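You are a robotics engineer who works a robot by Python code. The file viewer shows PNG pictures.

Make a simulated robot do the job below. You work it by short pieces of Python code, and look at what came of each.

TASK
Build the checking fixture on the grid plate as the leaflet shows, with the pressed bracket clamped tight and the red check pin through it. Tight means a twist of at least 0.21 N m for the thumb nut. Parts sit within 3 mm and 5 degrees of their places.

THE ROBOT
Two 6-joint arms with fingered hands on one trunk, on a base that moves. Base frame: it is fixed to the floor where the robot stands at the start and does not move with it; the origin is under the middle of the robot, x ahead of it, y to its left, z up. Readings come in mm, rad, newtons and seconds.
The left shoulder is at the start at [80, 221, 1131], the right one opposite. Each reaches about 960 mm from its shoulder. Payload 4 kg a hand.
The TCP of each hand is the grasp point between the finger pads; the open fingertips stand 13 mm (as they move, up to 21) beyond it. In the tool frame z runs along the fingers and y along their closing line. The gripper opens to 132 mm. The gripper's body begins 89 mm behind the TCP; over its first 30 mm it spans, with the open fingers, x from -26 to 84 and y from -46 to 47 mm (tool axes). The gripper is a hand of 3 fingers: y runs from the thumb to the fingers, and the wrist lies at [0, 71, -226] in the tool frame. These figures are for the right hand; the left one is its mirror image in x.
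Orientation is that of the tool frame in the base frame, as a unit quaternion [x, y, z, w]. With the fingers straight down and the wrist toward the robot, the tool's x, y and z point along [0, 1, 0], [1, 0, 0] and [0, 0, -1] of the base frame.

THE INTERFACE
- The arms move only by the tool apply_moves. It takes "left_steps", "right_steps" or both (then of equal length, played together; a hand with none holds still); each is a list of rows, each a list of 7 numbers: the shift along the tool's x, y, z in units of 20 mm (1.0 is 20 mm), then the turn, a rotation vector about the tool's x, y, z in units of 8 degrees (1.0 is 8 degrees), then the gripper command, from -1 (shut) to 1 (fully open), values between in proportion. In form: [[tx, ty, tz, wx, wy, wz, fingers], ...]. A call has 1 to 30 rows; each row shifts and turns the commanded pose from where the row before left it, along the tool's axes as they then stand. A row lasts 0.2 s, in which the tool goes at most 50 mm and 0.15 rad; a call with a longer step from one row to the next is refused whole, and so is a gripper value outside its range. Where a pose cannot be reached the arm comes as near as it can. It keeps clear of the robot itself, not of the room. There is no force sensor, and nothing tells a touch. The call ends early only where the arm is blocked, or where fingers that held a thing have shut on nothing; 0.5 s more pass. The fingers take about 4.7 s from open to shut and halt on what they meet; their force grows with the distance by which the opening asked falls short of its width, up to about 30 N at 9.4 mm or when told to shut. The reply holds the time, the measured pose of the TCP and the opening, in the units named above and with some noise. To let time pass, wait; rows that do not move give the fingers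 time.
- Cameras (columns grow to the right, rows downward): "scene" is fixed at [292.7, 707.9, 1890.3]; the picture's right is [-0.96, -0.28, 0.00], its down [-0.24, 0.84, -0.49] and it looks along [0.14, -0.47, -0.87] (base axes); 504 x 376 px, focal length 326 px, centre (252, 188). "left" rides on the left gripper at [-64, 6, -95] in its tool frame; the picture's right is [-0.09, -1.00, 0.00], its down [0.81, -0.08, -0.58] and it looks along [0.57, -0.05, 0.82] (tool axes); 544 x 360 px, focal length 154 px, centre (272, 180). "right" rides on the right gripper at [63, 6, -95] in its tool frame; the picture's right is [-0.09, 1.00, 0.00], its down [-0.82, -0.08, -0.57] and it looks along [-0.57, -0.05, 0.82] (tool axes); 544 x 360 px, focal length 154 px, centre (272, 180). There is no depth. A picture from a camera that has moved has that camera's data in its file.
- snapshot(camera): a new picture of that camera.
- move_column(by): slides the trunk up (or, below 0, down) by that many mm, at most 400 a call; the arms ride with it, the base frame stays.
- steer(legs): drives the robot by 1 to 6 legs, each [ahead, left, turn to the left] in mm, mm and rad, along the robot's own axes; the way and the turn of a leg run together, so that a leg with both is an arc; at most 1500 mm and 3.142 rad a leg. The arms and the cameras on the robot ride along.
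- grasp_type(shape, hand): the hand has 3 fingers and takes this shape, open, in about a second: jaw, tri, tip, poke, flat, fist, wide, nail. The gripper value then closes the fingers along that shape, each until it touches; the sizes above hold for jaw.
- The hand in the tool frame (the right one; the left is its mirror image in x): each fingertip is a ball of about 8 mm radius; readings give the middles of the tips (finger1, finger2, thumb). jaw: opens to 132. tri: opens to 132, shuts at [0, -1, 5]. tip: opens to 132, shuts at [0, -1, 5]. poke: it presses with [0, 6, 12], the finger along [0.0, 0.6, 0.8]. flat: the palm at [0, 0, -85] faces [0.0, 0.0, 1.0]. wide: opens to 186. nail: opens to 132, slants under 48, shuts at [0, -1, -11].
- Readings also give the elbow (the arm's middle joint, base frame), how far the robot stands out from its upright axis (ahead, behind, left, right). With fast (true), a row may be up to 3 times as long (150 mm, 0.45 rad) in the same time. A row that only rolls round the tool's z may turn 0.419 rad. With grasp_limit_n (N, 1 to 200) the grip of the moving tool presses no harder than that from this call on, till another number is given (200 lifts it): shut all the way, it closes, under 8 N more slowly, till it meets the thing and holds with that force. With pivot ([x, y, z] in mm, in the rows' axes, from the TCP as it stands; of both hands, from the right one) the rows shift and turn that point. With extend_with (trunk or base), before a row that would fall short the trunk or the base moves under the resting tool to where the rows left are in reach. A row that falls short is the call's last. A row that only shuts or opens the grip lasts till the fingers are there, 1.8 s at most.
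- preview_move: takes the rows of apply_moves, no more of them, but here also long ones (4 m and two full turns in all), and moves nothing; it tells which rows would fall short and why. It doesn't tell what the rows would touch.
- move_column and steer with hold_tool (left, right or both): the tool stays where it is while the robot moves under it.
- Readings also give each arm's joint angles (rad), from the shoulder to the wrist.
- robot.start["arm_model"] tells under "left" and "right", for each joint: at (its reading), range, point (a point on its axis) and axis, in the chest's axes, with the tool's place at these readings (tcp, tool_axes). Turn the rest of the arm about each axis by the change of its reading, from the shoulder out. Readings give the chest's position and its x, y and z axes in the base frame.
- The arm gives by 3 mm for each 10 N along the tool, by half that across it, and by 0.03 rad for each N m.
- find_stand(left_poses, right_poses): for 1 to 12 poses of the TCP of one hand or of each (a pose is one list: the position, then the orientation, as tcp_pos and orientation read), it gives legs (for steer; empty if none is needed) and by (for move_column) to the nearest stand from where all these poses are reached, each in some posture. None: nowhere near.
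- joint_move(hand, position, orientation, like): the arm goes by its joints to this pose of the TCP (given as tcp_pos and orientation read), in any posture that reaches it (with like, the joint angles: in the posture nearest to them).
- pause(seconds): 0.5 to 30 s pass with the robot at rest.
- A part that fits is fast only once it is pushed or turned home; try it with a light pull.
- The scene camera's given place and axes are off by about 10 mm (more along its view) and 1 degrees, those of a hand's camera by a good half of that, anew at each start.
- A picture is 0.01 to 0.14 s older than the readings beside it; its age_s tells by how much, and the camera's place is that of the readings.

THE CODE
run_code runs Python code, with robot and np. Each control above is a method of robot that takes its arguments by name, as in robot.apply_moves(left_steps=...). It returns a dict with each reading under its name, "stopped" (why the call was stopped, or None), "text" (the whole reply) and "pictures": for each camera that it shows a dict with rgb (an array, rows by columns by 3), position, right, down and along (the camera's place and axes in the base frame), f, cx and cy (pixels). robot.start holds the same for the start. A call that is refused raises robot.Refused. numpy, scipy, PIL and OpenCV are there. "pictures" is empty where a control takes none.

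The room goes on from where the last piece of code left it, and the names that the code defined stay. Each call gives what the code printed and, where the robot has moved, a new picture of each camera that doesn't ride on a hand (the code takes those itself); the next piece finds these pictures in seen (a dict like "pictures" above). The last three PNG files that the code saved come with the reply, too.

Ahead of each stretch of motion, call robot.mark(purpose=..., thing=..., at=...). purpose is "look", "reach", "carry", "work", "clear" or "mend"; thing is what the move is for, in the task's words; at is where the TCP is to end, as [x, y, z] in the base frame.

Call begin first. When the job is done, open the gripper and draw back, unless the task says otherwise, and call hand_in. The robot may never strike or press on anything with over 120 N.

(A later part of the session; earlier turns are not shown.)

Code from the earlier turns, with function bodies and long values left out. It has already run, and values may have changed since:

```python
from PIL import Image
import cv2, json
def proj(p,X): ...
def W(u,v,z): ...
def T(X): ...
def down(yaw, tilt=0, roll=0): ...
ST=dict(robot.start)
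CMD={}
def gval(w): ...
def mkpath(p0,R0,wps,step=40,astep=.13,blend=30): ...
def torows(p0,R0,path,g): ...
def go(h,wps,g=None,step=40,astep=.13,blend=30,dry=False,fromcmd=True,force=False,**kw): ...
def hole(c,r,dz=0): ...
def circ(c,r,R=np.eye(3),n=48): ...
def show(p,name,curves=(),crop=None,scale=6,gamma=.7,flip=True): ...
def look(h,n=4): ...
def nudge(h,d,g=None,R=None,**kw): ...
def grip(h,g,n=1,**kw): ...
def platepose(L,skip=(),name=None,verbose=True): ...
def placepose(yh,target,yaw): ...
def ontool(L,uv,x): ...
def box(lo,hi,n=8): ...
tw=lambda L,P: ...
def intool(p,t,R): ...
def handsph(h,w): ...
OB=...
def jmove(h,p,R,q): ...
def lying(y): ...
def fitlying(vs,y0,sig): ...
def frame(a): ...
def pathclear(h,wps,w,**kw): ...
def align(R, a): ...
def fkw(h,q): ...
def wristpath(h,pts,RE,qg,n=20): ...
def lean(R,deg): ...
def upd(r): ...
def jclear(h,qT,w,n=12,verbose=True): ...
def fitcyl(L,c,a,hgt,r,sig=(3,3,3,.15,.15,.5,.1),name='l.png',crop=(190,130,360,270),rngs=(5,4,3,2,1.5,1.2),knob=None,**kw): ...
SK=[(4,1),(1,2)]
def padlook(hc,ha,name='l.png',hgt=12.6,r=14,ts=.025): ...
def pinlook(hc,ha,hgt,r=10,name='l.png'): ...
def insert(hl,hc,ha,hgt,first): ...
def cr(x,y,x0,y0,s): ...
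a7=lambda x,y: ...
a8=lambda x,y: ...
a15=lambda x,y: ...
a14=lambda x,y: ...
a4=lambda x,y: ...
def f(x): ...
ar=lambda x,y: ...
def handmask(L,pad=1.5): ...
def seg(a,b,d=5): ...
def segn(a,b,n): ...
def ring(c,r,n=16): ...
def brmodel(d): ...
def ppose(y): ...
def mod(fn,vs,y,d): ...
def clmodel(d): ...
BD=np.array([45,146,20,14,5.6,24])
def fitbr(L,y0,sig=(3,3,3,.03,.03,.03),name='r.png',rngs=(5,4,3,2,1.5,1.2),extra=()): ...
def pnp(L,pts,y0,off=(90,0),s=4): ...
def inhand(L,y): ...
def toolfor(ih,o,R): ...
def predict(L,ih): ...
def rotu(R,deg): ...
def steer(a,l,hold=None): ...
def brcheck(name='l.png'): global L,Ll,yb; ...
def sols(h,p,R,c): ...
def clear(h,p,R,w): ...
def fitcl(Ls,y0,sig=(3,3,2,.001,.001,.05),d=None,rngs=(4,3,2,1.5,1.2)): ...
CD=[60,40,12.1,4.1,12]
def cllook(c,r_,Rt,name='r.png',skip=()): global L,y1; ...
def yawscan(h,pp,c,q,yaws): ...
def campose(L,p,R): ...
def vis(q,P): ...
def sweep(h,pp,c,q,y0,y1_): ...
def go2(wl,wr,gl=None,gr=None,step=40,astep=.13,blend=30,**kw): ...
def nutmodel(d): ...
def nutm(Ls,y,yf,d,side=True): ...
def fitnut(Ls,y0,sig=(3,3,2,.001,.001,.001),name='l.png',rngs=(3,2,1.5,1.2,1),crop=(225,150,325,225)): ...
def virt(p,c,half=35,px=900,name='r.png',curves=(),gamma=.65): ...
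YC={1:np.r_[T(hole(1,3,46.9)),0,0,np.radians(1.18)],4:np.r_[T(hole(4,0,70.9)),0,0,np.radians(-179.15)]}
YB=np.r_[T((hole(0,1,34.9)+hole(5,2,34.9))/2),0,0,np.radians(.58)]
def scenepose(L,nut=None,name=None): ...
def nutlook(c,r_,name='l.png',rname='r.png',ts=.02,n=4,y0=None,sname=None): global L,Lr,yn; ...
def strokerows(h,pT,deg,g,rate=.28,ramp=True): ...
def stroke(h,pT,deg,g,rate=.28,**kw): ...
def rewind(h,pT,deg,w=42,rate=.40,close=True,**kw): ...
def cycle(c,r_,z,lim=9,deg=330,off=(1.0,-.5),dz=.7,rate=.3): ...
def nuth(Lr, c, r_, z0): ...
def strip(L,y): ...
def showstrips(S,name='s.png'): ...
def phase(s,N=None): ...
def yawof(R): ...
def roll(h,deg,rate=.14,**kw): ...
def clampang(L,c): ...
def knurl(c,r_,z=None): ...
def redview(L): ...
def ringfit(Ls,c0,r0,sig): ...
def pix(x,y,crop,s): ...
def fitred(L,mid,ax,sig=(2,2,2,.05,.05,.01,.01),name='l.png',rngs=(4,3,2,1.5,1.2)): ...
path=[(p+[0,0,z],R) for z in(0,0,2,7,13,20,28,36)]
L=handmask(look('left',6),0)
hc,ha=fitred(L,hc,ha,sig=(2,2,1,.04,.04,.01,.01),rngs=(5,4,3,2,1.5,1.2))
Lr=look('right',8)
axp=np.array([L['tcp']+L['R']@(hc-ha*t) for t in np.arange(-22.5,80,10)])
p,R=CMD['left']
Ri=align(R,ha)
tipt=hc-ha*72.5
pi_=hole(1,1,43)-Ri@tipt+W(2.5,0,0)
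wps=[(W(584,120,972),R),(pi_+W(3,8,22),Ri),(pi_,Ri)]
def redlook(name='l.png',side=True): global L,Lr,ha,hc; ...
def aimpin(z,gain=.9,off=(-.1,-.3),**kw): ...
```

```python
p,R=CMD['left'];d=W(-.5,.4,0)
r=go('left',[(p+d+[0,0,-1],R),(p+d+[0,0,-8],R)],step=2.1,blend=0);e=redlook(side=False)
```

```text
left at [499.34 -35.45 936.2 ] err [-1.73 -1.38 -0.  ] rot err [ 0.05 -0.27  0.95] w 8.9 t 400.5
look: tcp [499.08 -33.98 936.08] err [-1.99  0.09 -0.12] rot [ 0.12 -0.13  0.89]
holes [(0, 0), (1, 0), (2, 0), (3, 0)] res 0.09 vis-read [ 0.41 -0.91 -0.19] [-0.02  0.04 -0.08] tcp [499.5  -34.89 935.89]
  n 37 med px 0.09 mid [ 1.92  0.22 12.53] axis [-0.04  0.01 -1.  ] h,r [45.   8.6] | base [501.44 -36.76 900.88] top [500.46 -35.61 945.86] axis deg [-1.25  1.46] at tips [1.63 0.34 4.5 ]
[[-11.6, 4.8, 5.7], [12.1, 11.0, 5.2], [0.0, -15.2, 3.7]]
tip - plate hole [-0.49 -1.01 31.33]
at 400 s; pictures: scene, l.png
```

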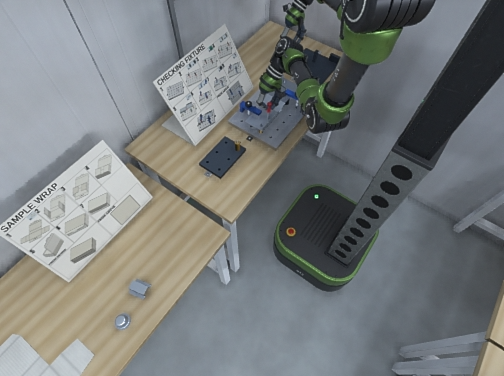

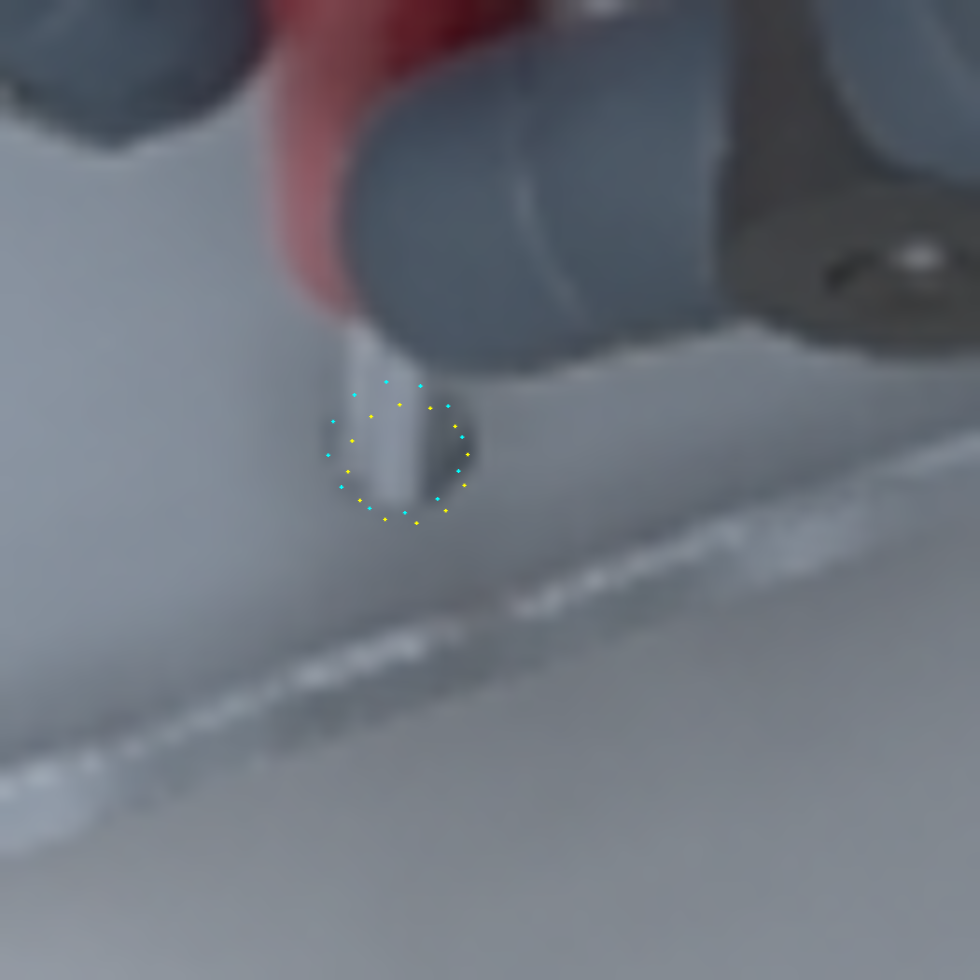

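```python
r=aimpin(3.5,gain=.9,off=(-.4,-.8),step=5);e=redlook(side=False)
print('grip - hole',T(L['tcp']+L['R']@(hc+ha*(4.5-hc[2])/ha[2])-hole(1,1,0)))
show(L,'s.png',[],(150,120,400,330),4)
```

```text
move [  1.95  -1.97 -27.73]
left at [498.49 -36.93 908.2 ] err [-4.33 -1.09 -0.27] rot err [ 0.02 -0.45  1.02] w 8.9 t 402.0
look: tcp [500.94 -35.36 908.05] err [-1.88  0.48 -0.42] rot [-0.05 -0.47  0.9 ]
holes [(0, 0), (1, 0), (2, 0), (3, 0)] res 0.07 vis-read [-0.25 -1.23 -0.16] [-0.    0.05 -0.15] tcp [500.69 -36.59 907.89]
  n 37 med px 0.1 mid [ 1.81  0.21 12.31] axis [-0.03  0.02 -1.  ] h,r [45.   8.6] | base [501.91 -37.6  873.04] top [501.76 -37.5  918.04] axis deg [-0.19  0.13] at tips [1.54 0.33 4.5 ]
[[-11.6, 4.8, 5.7], [12.1, 11.0, 5.2], [0.0, -15.2, 3.7]]
tip - plate hole [-0.94 -0.68  3.46]
grip - hole [-1.21 -0.5  83.77]
at 402 s; pictures: scene, l.png, s.png
```

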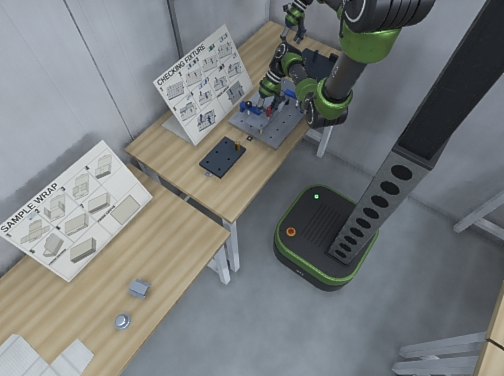

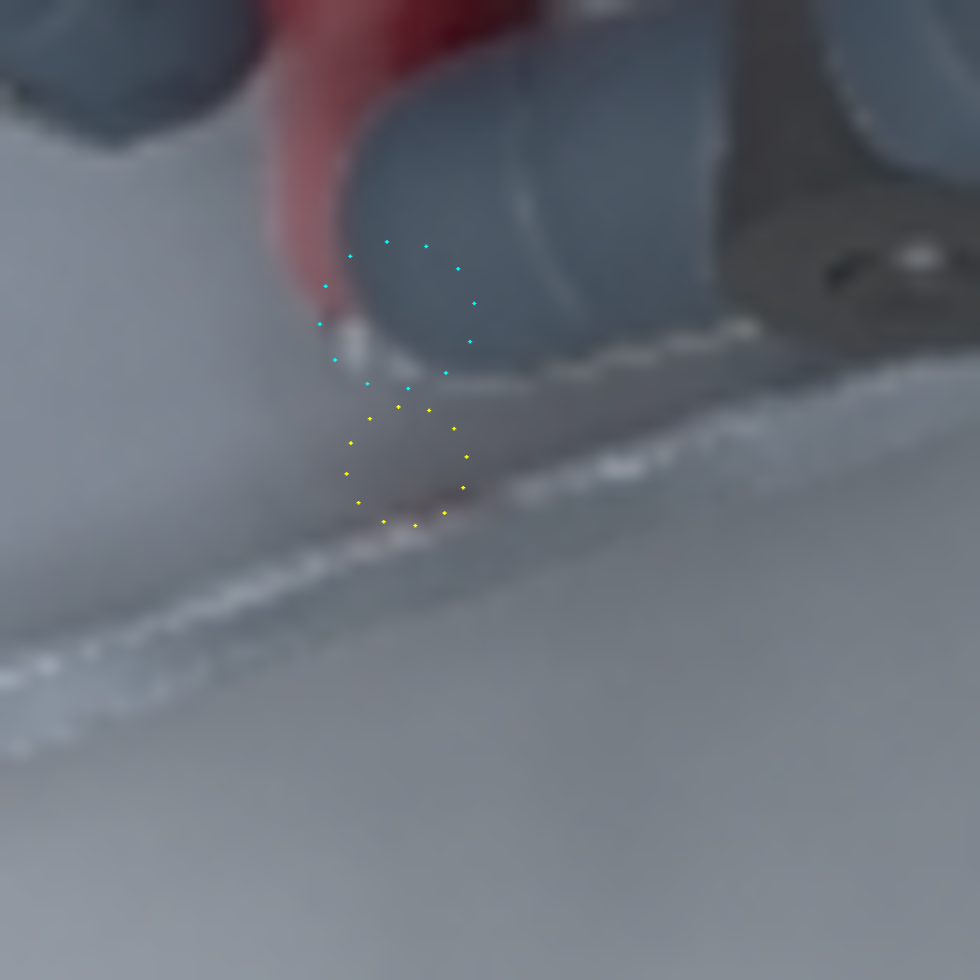

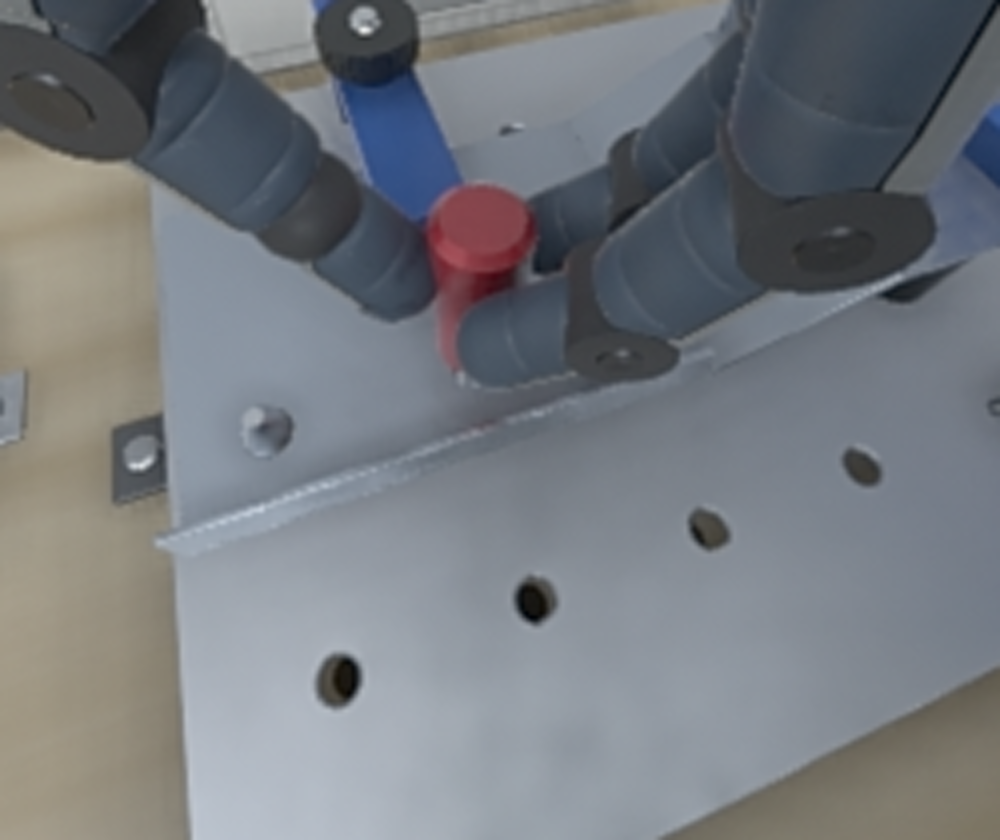

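```python
h_prev=hc.copy()
r=nudge('left',W(.3,-.2,-8),step=2);e=redlook(side=False,name=None)
if e[2]<-3 and abs(hc[2]-h_prev[2])<1.2:
    r=nudge('left',W(.3,0,-15.1-e[2]-.8),step=3);e=redlook(side=False,name=None)
show(L,'s.png',[],(150,120,400,330),4)
```

```text
left at [500.69 -35.07 900.2 ] err [-2.43  0.97 -0.27] rot err [ 0.02 -0.45  1.02] w 8.9 t 403.3
look: tcp [500.94 -35.11 900.59] err [-2.18  0.93  0.11] rot [-0.02 -0.52  1.04]
holes [(0, 0), (1, 0), (2, 0), (3, 0)] res 0.08 vis-read [ 0.45 -1.28 -0.46] [-0.02  0.05 -0.07] tcp [501.39 -36.39 900.13]
  n 39 med px 0.09 mid [ 1.35  0.39 11.82] axis [-0.03  0.01 -1.  ] h,r [45.   8.6] | base [502.07 -37.53 865.78] top [502.1  -37.11 910.78] axis deg [0.03 0.53] at tips [1.12 0.44 4.5 ]
[[-11.6, 4.8, 5.7], [12.1, 11.0, 5.2], [0.0, -15.2, 3.7]]
tip - plate hole [-0.97 -0.95 -3.79]
left at [501.74 -36.5  889.6 ] err [-1.68 -0.45  1.23] rot err [-0.1  -0.56  1.03] w 9.0 t 404.6
look: tcp [502.28 -35.45 890.64] err [-1.14  0.59  2.27] rot [-0.03 -0.57  1.  ]
holes [(0, 0), (1, 0), (2, 0), (3, 0)] res 0.09 vis-read [-0.73 -0.92 -0.54] [ 0.01  0.02 -0.1 ] tcp [501.55 -36.37 890.11]
  n 37 med px 0.11 mid [ 1.01  0.36 10.95] axis [-0.03  0.   -1.  ] h,r [45.   8.6] | base [501.79 -37.39 856.64] top [502.16 -36.88 901.64] axis deg [0.48 0.65] at tips [0.84 0.37 4.5 ]
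[[-11.6, 4.8, 5.7], [11.5, 12.0, 3.7], [0.0, -15.2, 3.7]]
tip - plate hole [ -1.65  -0.92 -12.93]
at 405 s; pictures: scene, s.png
```

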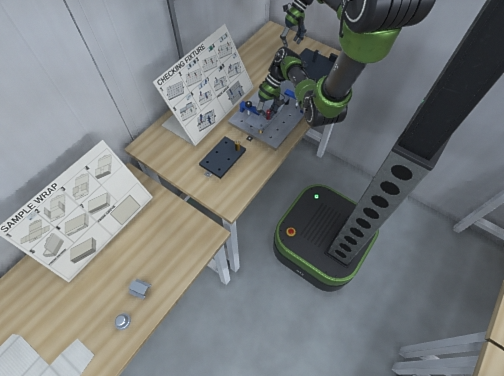

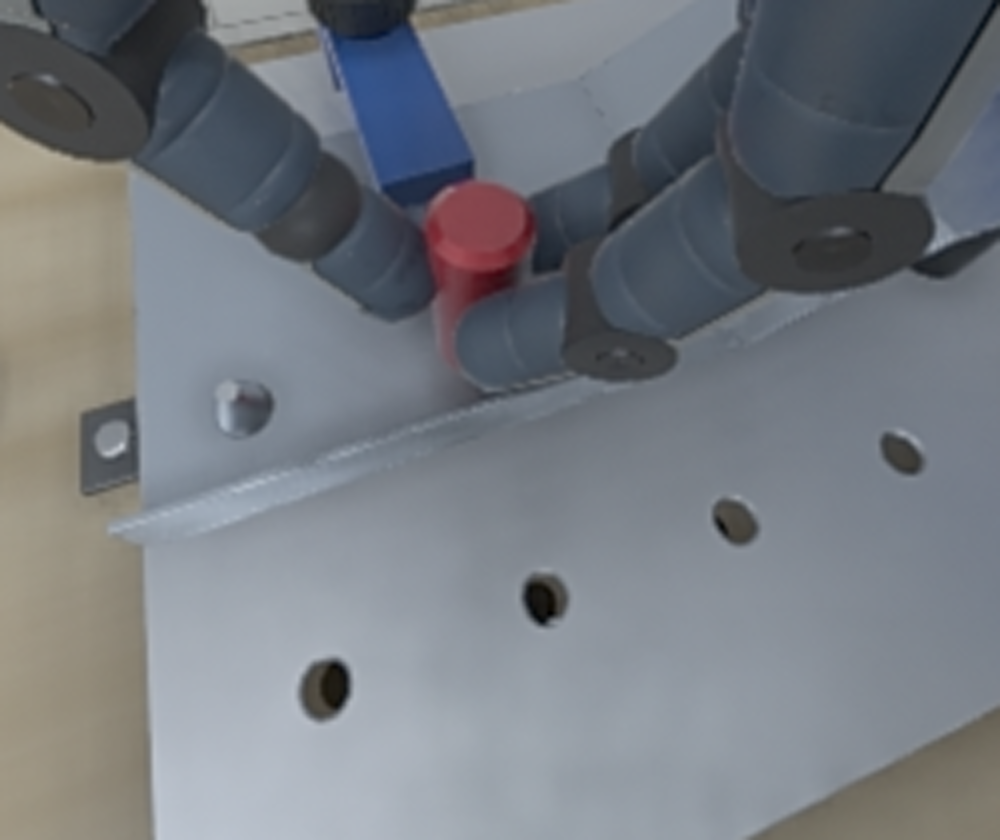

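```python
r=nudge('left',W(0,0,-1.5));e=redlook(side=False,name=None)
robot.mark(purpose='clear',thing='red check pin',at=list(CMD['left'][0]))
r=grip('left',gval(36));e=redlook(side=False,name=None)
show(L,'s.png',[circ(hole(1,1,34.9),8.7,n=16)[0]],(210,140,340,260),8)
```

```text
left at [501.16 -37.24 889.8 ] err [-2.26 -1.2   2.93] rot err [-0.1  -0.56  0.92] w 9.3 t 405.0
look: tcp [502.63 -36.34 889.68] err [-0.79 -0.3   2.81] rot [ 0.01 -0.62  1.02]
holes [(0, 0), (1, 0), (2, 0), (3, 0)] res 0.08 vis-read [-0.67 -0.34 -0.35] [ 0.02 -0.02 -0.01] tcp [501.95 -36.68 889.33]
  n 39 med px 0.1 mid [ 0.79  0.39 10.35] axis [-0.02 -0.   -1.  ] h,r [45.   8.6] | base [501.85 -37.65 856.47] top [502.53 -37.08 901.46] axis deg [0.86 0.73] at tips [0.68 0.37 4.5 ]
[[-11.6, 4.8, 5.7], [11.5, 12.0, 3.7], [0.0, -15.2, 3.7]]
tip - plate hole [ -1.92  -1.26 -13.1 ]
w 36.5 [[-12.1, 24.8, 5.1], [12.0, 24.7, 4.8], [-0.1, -27.5, 4.0]] t 406.1
look: tcp [501.17 -35.05 886.66] err [-2.26  0.99 -0.2 ] rot [ 0.04 -0.01  0.92]
holes [(0, 0), (1, 0), (2, 0), (3, 0)] res 0.13 vis-read [ 0.15 -1.81 -0.44] [-0.02  0.02 -0.07] tcp [501.32 -36.86 886.22]
  n 87 med px 0.27 mid [ 2.94 -0.49  8.38] axis [-0.06  0.02 -1.  ] h,r [45.   8.6] | base [504.38 -37.68 855.24] top [503.34 -37.56 900.23] axis deg [-1.32  0.15] at tips [ 2.71 -0.39  4.5 ]
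[[-12.1, 24.8, 5.1], [12.0, 24.7, 4.8], [-0.1, -27.5, 4.0]]
tip - plate hole [  2.51  -0.77 -14.33]
at 406 s; pictures: scene, s.png
```

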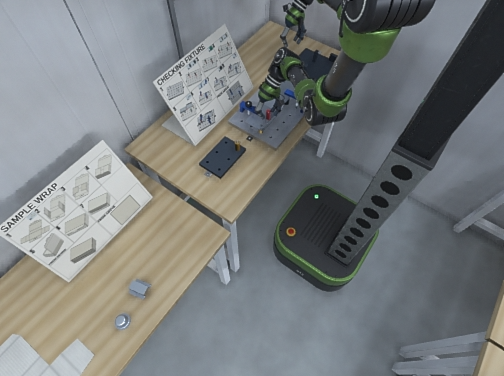

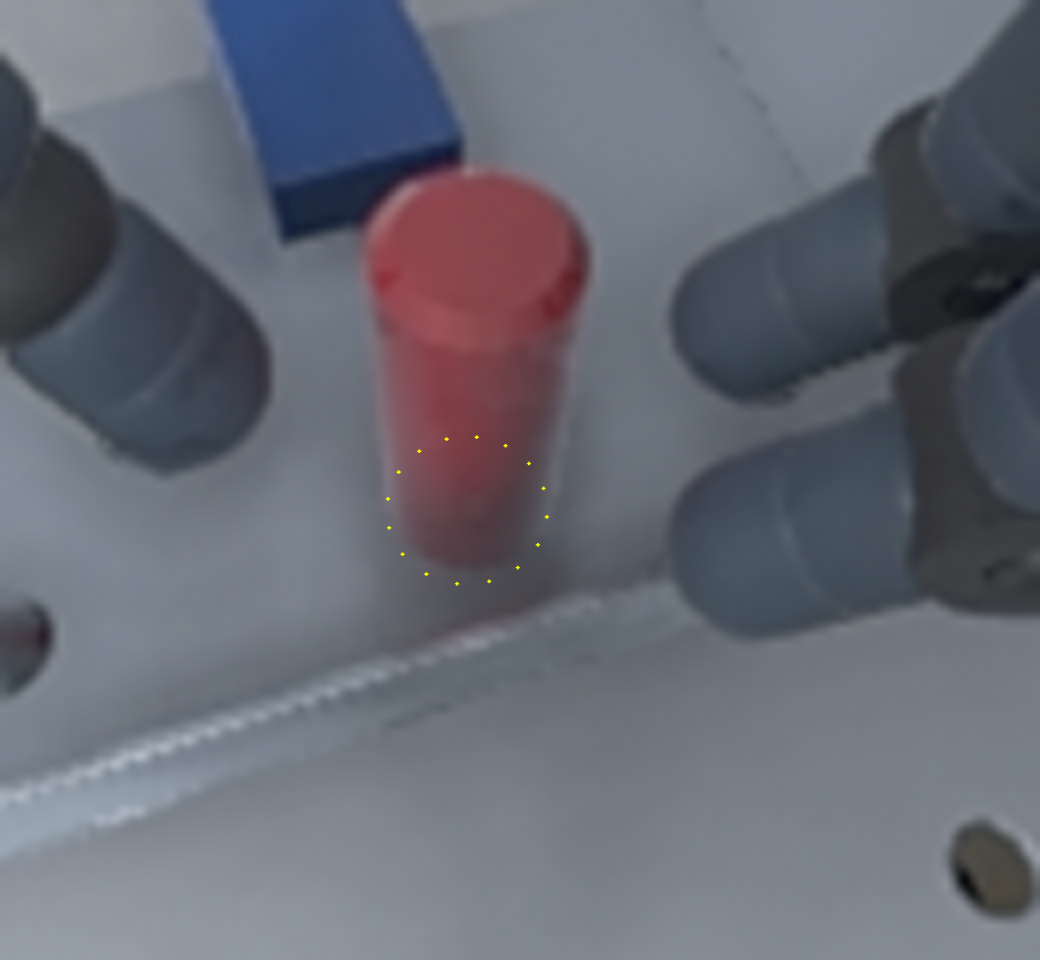

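```python
OB['red']=(503,-37.3,902,9)
p,R=CMD['left'];pe=W(425,125,945)
wps=[(p+W(0,0,58),R),(pe,down(-63))]
print(pathclear('left',wps,60,blend=20));go('left',wps,step=32,blend=20,dry=True)
robot.mark(purpose='clear',thing='red check pin',at=list(pe))
r=go('left',wps,g=gval(85),step=32,blend=20)
L=handmask(platepose(look('left',10),skip=SK+[(1,1)]))
virt(L,hole(1,1,45),half=50,name='s.png',curves=[np.vstack([circ(hole(1,1,z),8.7,n=16)[0] for z in(34.9,80.5)])])
show(L,'l.png',[],(110,0,434,240),4)
```

```text
{'p1': (17.2, 24), 'red': (21.9, 24), 'fl': (15.0, 0)}
plan 8 rows; margin 0.28 err 0 q [-0.37 -0.42  0.    1.94 -0.57 -1.08 -2.13]
every row is in reach
left fingertips at the last pose, as now bent (base frame): [[411.0, -19.0, 939.0], [414.0, -43.0, 939.0], [464.0, -24.0, 941.0]]
left at [423.47 124.76 947.8 ] err [-1.53 -0.24  2.8 ] rot err [-0.04 -0.11  0.87] w 84.1 t 408.3
look: tcp [422.7  125.94 948.62] err [-2.3   0.94  3.62] rot [-0.   -0.03  0.75]
holes [(0, 0), (1, 0), (2, 0), (3, 0), (5, 0)] res 0.18 vis-read [ 0.45 -0.64 -0.41] [0.04 0.01 0.06] tcp [423.15 125.3  948.2 ]
at 408 s; pictures: scene, s.png, l.png
```

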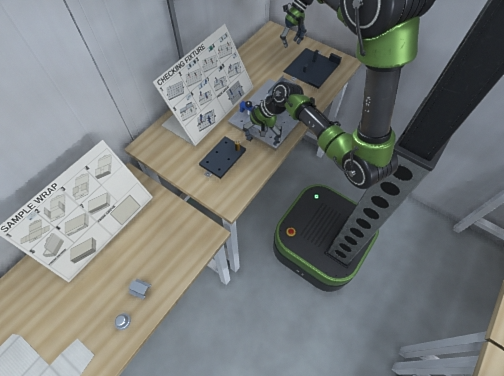

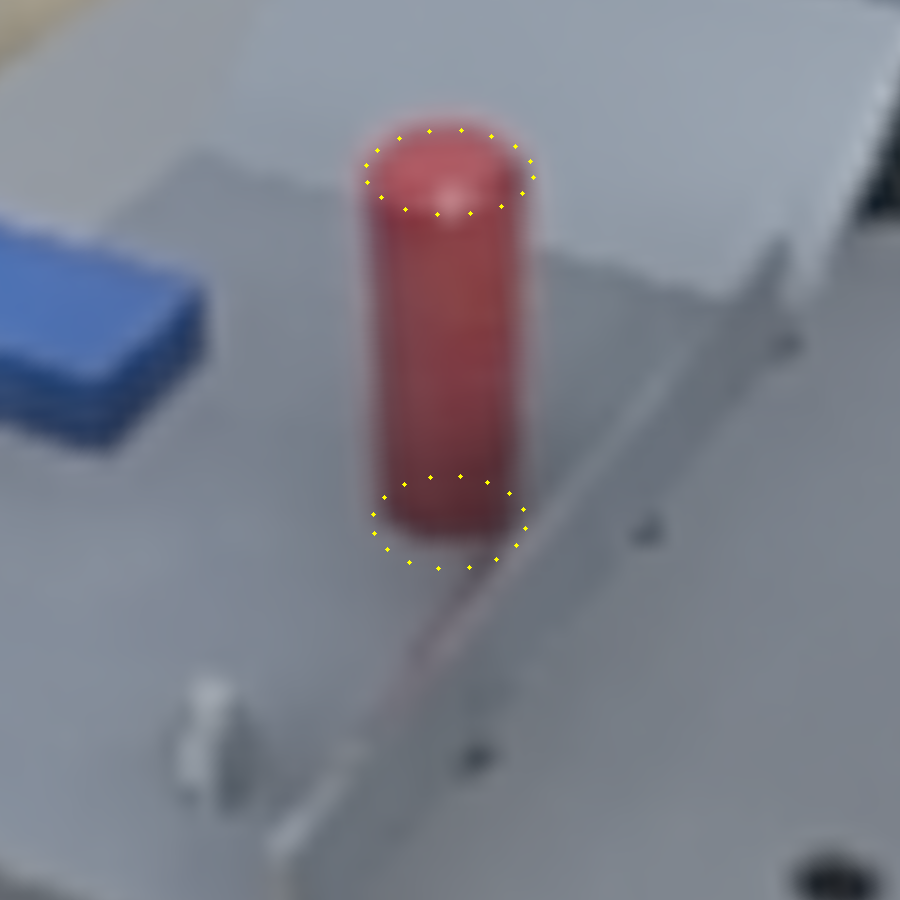

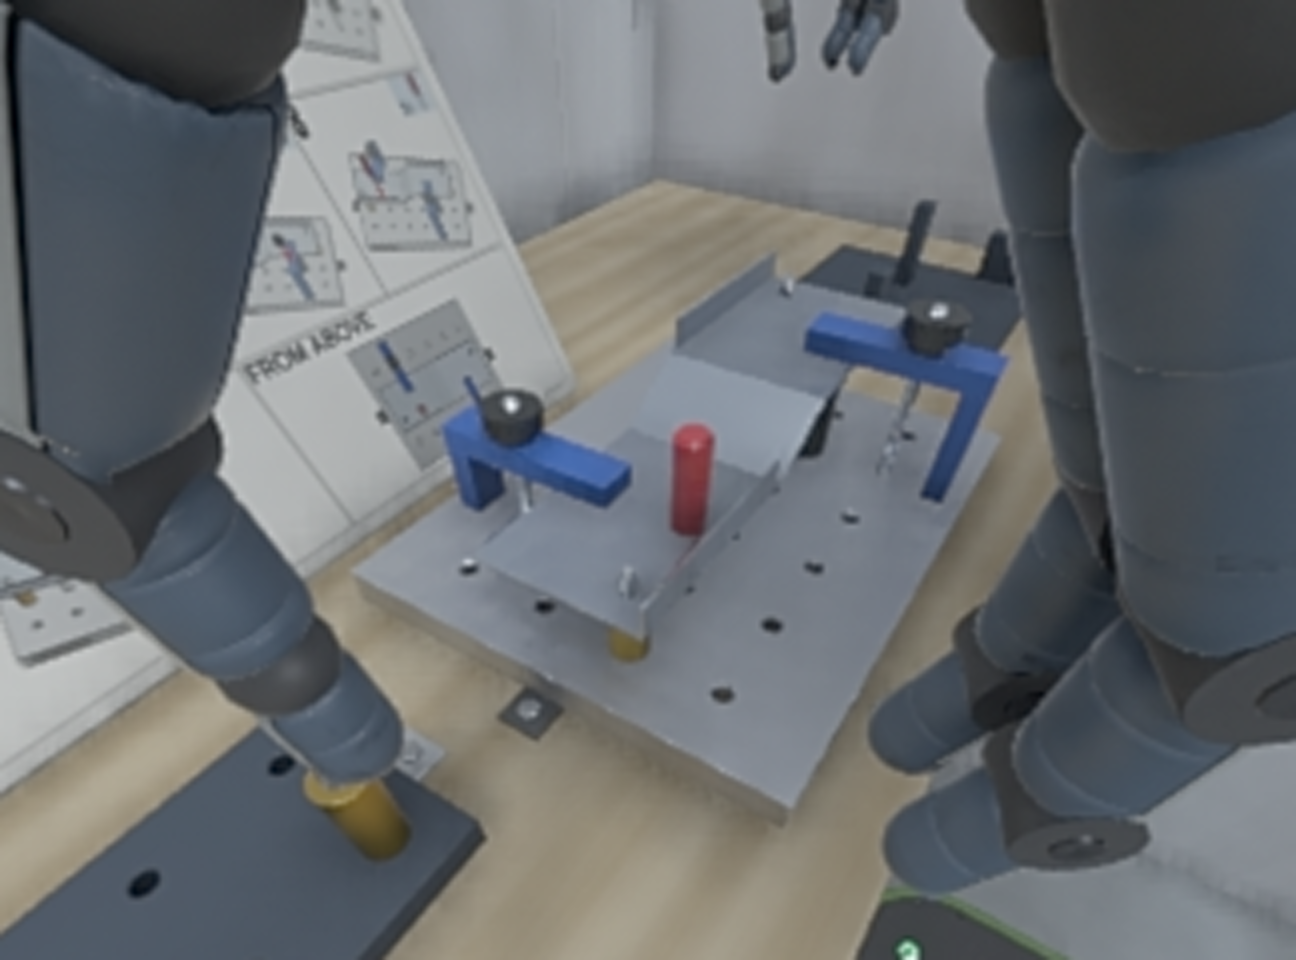

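```python
Lend=L
cands=[]
for k,v in list(globals().items()):
    if isinstance(v,dict) and 'rgb' in v and 'position' in v and np.asarray(v['rgb']).shape[:2]==(360,544):
        for c in range(6):
            for r_ in range(4):
                if (c,r_) in((1,3),(4,0)): continue
                d=hole(c,r_)-v['position'];ang=np.degrees(np.arctan2(np.hypot(*d[:2]),-d[2]));uv=proj(v,hole(c,r_))
                if 8<ang<28 and 10<uv[0]<534 and 10<uv[1]<350 and -d[2]<230:
                    g=np.asarray(v['rgb'],float).mean(2);i,j=int(uv[1]),int(uv[0])
                    if g[i-1:i+2,j-1:j+2].mean()<.6*np.median(g[i-9:i+10,j-9:j+10]) and np.median(g[i-9:i+10,j-9:j+10])>70: cands.append((k,c,r_,round(ang),round(-d[2])))
print(cands)
ims=[]
for k,c,r_,ang,hh in cands[:12]:
    v=globals()[k];o=hole(c,r_);d=o-v['position'];e1=np.r_[d[:2],0]/np.hypot(*d[:2]);e2=np.cross([0,0,1],e1)
    g=np.linspace(-9,9,300);X,Y=np.meshgrid(g,g);P=o+X.reshape(-1,1)*e1+Y.reshape(-1,1)*e2
    uv=(proj(v,P)-.5).astype('float32').reshape(300,300,2);im=cv2.remap(np.asarray(v['rgb'],'float32'),uv[...,0],uv[...,1],cv2.INTER_CUBIC)
    im=(np.clip(im/255,0,1)**.6*255).astype('uint8').copy()
    for dep,col in((0,(255,255,0)),(14,(0,255,255)),(20,(255,0,255))):
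        C=circ(o-[0,0,dep],5.5,n=24)[0];Q=v['position']+(C-v['position'])*(d[2]/(d[2]-dep))-o
        for q in Q: cv2.circle(im,(int((q@e1+9)/18*299),int((q@e2+9)/18*299)),1,col,-1)
    cv2.putText(im,f'{k} {c},{r_} {ang}',(3,14),0,.5,(255,255,255));ims.append(im)
while len(ims)%4: ims.append(np.zeros_like(ims[0]))
Image.fromarray(np.vstack([np.hstack(ims[i:i+4]) for i in range(0,len(ims),4)])).save('s.png')
```

```text
[('L0', 0, 3, 11, 174), ('Lp', 0, 0, 13, 229), ('Lp', 0, 2, 13, 229), ('Lp', 0, 3, 24, 229), ('Lp', 1, 0, 20, 229), ('Lp', 1, 1, 16, 229), ('Lp', 1, 2, 20, 229), ('Lp', 2, 1, 27, 229), ('L7', 0, 0, 13, 229), ('L7', 0, 2, 13, 229), ('L7', 0, 3, 24, 229), ('L7', 1, 0, 20, 229), ('L7', 1, 1, 16, 229), ('L7', 1, 2, 20, 229), ('L7', 2, 1, 27, 229), ('L7b', 0, 0, 13, 229), ('L7b', 0, 2, 13, 229), ('L7b', 0, 3, 24, 229), ('L7b', 1, 0, 20, 229), ('L7b', 1, 1, 16, 229), ('L7b', 1, 2, 20, 229), ('L7b', 2, 1, 27, 229), ('La', 0, 3, 13, 158), ('L11', 1, 2, 27, 122), ('L11', 2, 2, 12, 122), ('L11', 3, 2, 21, 122), ('L14', 2, 0, 8, 153), ('L14', 2, 1, 25, 153), ('L14', 3, 0, 16, 153), ('L14', 3, 1, 28, 153), ('L15', 5, 0, 26, 129), ('Lload', 2, 0, 22, 176), ('Lload', 3, 0, 13, 176)]
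at 408 s; pictures: s.png
```

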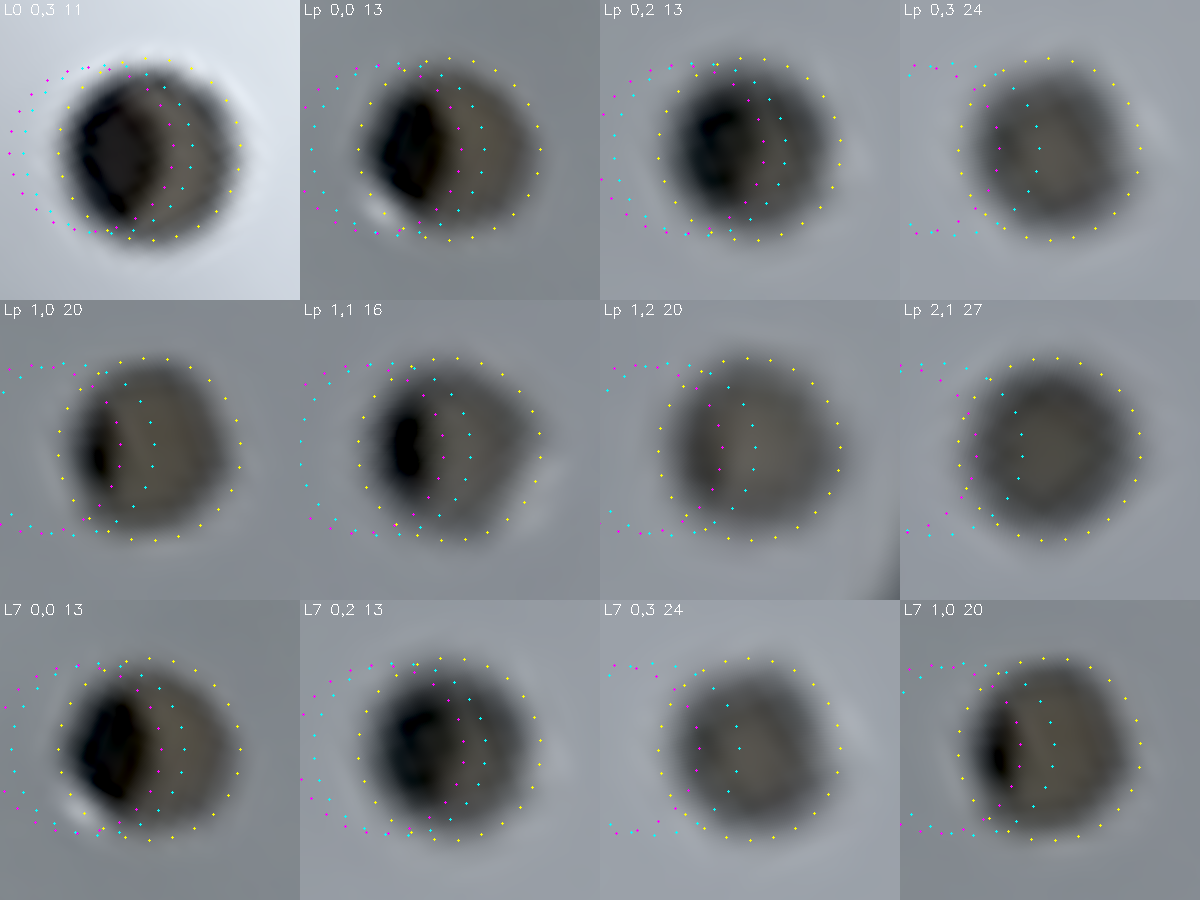

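```python
ims=[]
for k,c,r_,ang,hh in [x for x in cands if x[4]<200]:
    v=globals()[k];o=hole(c,r_);d=o-v['position'];e1=np.r_[d[:2],0]/np.hypot(*d[:2]);e2=np.cross([0,0,1],e1)
    g=np.linspace(-9,9,300);X,Y=np.meshgrid(g,g);P=o+X.reshape(-1,1)*e1+Y.reshape(-1,1)*e2
    uv=(proj(v,P)-.5).astype('float32').reshape(300,300,2);im=cv2.remap(np.asarray(v['rgb'],'float32'),uv[...,0],uv[...,1],cv2.INTER_CUBIC)
    im=(np.clip(im/255,0,1)**.6*255).astype('uint8').copy()
    for dep,col in((0,(255,255,0)),(14,(0,255,255)),(20,(255,0,255))):
        C=circ(o-[0,0,dep],5.25,n=24)[0];Q=v['position']+(C-v['position'])*(d[2]/(d[2]-dep))-o
        for q in Q: cv2.circle(im,(int((q@e1+9)/18*299),int((q@e2+9)/18*299)),1,col,-1)
    cv2.putText(im,f'{k} {c},{r_} {ang}',(3,14),0,.5,(255,255,255));ims.append(im)
while len(ims)%4: ims.append(np.zeros_like(ims[0]))
Image.fromarray(np.vstack([np.hstack(ims[i:i+4]) for i in range(0,len(ims),4)])).save('s.png')
cl=mod(clmodel,[L],YC[1],CD)[0][1][:48]
virt(L,hole(1,1,40),half=65,name='l.png',curves=[np.vstack([circ(hole(1,1,z),8.6,n=16)[0] for z in(34.9,80.5)]),np.vstack([cl,cl-[0,0,12]]),mod(brmodel,[L],YB,BD)[0][1]])
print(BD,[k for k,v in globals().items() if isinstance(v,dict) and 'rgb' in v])
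```

```text
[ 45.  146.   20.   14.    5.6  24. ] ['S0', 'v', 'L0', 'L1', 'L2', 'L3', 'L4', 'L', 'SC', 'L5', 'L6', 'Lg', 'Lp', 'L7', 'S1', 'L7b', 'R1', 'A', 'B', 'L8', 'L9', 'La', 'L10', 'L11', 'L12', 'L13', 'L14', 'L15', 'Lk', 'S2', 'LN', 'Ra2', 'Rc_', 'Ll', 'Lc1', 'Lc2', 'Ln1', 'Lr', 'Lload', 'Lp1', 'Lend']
at 408 s; pictures: s.png, l.png
```

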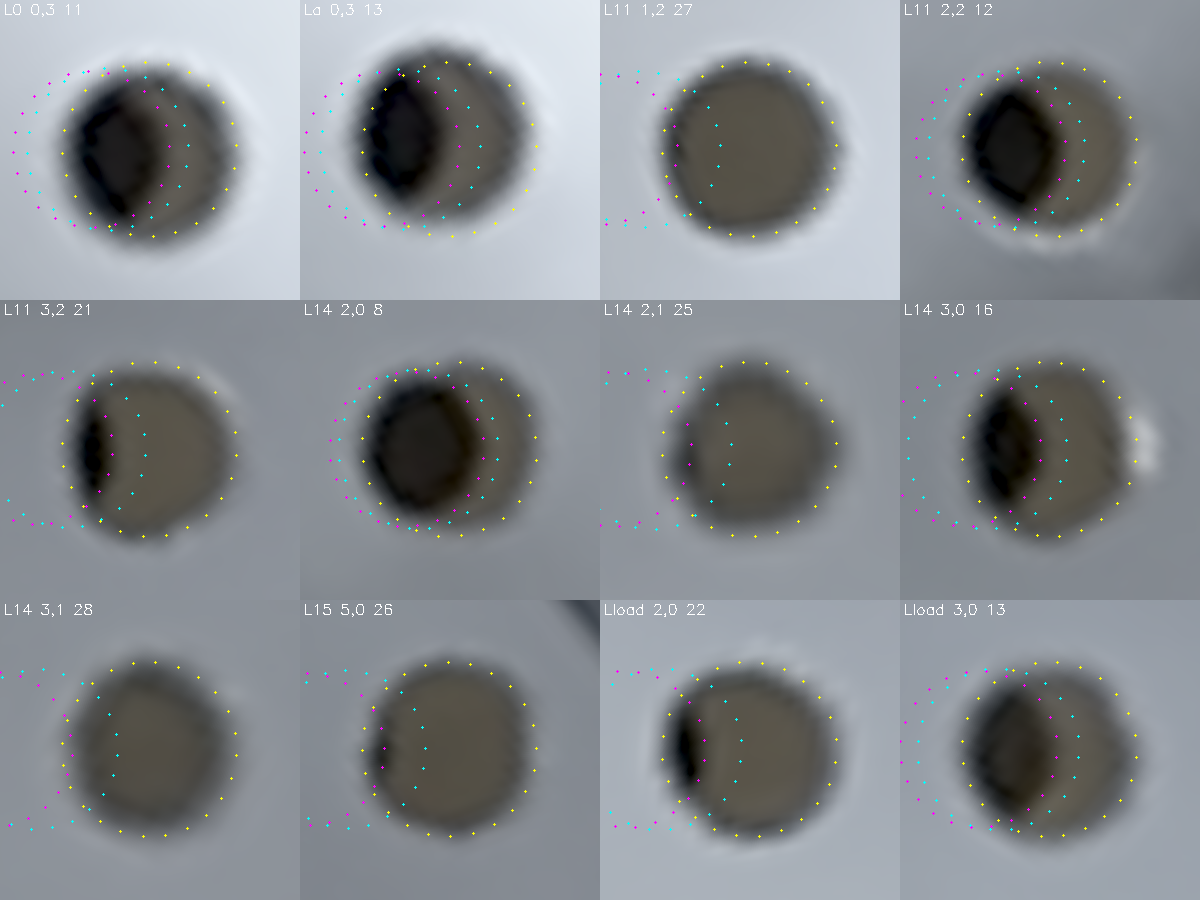

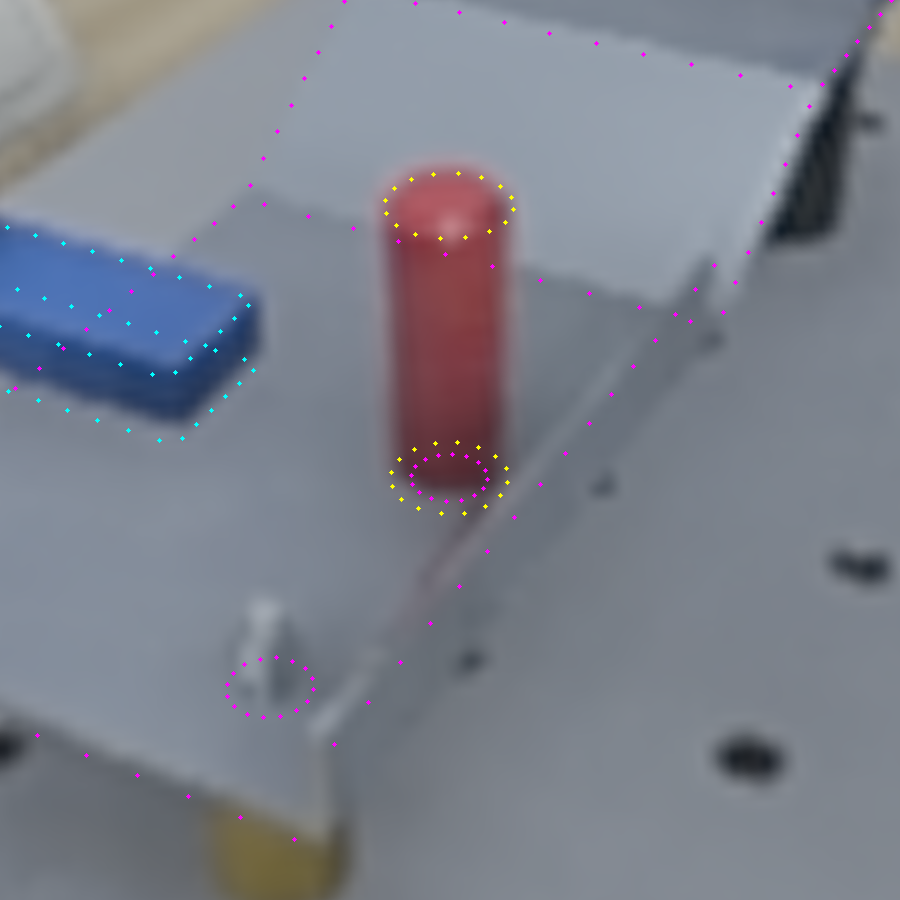

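```python
L=scenepose(Lend)
cl=mod(clmodel,[L],YC[1],CD)[0][1][:48]
virt(L,hole(1,1,40),half=65,name='l.png',curves=[np.vstack([circ(hole(1,1,z),8.6,n=16)[0] for z in(34.9,79.9)]),np.vstack([cl,cl-[0,0,12]]),mod(brmodel,[L],YB,BD)[0][1]])
for c in(1,4): fitcl([L],YC[c],sig=(1,1,.5,.0001,.0001,.05),rngs=(2,1.5,1.2))
a=np.asarray(robot.start['pictures']['scene']['rgb']).astype('uint8');b=np.asarray(robot.snapshot(camera='scene')['pictures']['scene']['rgb']).astype('uint8')
Image.fromarray(cv2.resize(np.hstack([a[:,:400],b[:,:400]]),None,fx=2,fy=2,interpolation=cv2.INTER_CUBIC)).save('s.png')
Lr=look('right',6);show(Lr,'r.png',[],(240,40,544,330),3.5,flip=True)
print(ST['left_width'],ST['right_width'])
```

```text
n 247 med px 0.2 vis-read [-1.33  0.33 -1.05] [-0.01  0.26 -0.38] tcp [421.82 125.63 947.15]
  n 42 med px 0.12 clamp [602.61 -35.95 866.29] [ 0.   -0.    0.84] in tool [227.83 -83.02  80.86]
  n 29 med px 0.14 clamp [ 455.23 -187.89  890.77] [  -0.      0.   -176.11] in tool [292.18 118.61  56.15]
look: tcp [ 620.36 -379.05  965.18] err [0.36 0.95 1.18] rot [ 0.41 -0.01 -0.08]
84.1 41.7
at 408 s; pictures: l.png, s.png, r.png
```

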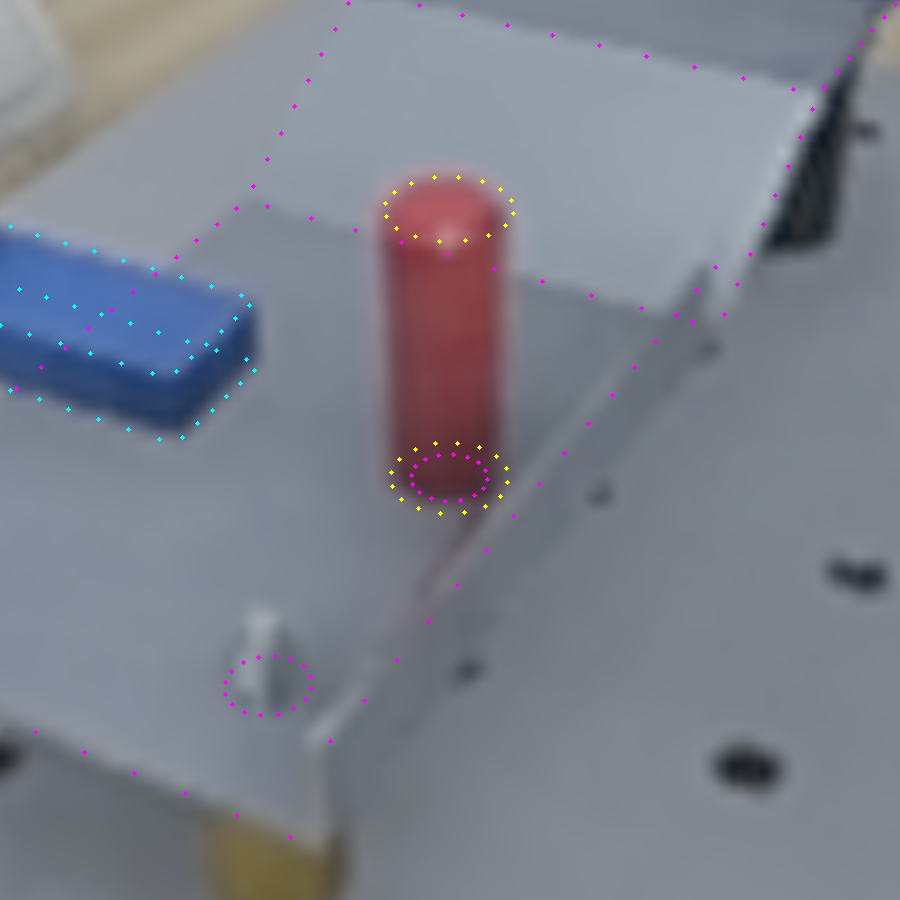

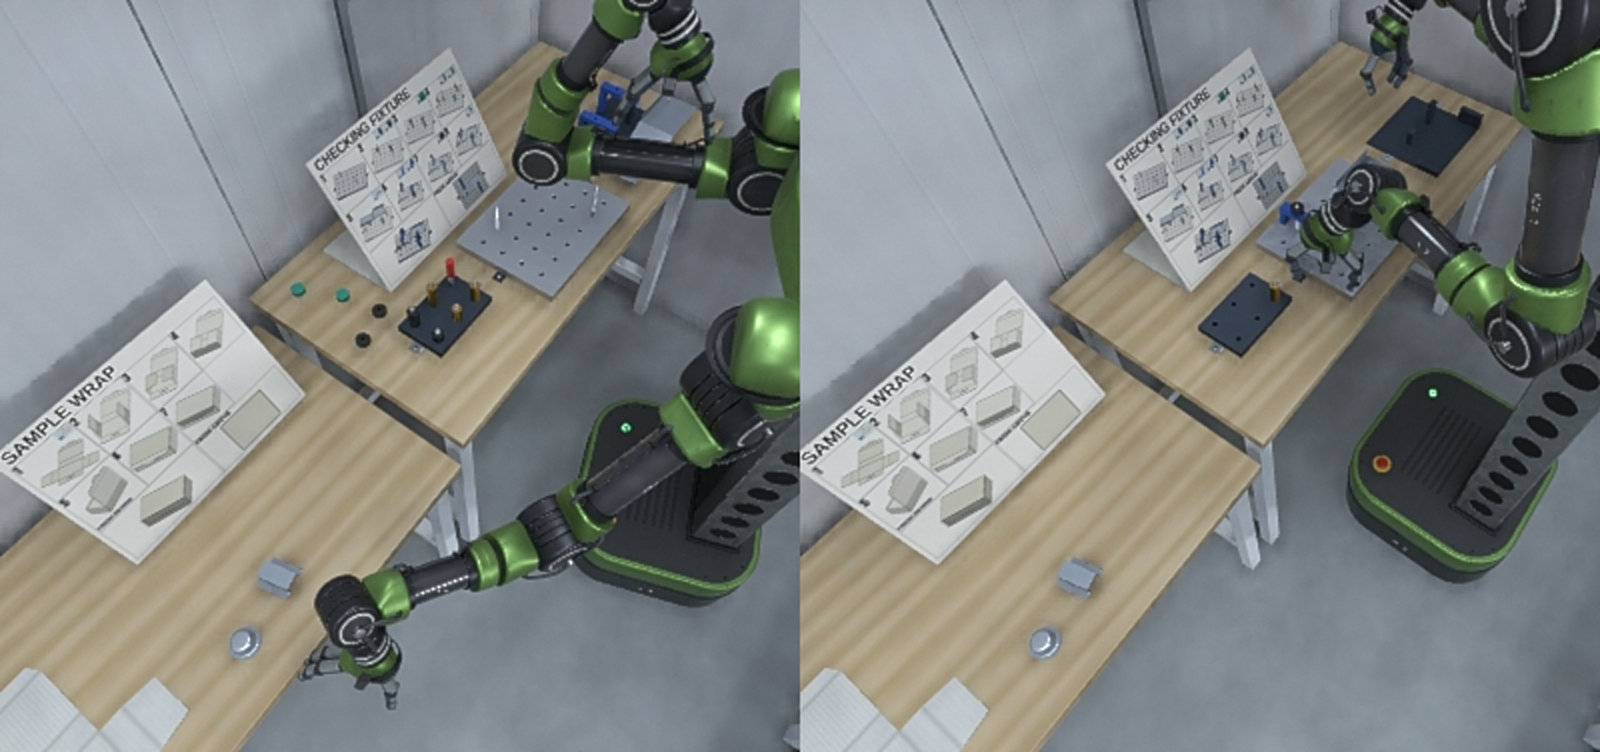

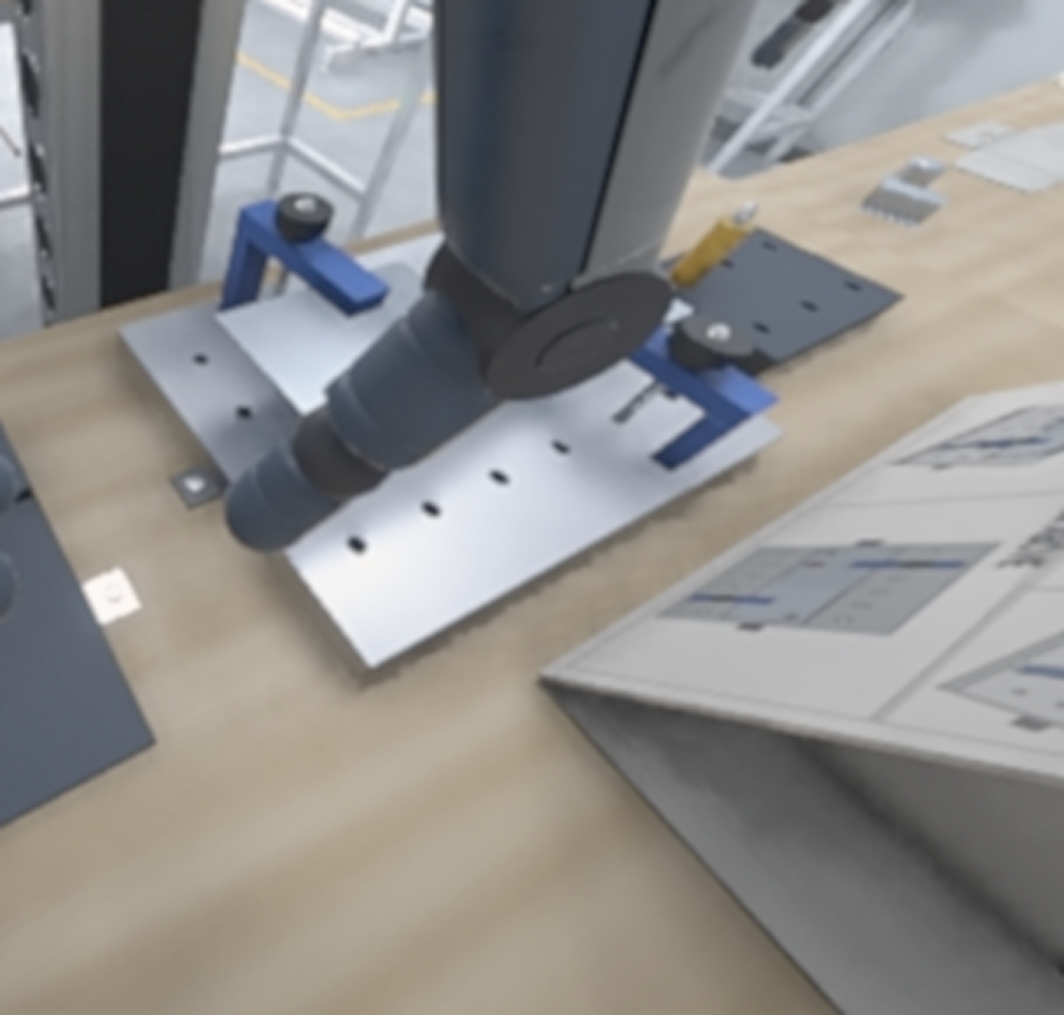

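Request:
hand_in()

```text
Handed in.
```

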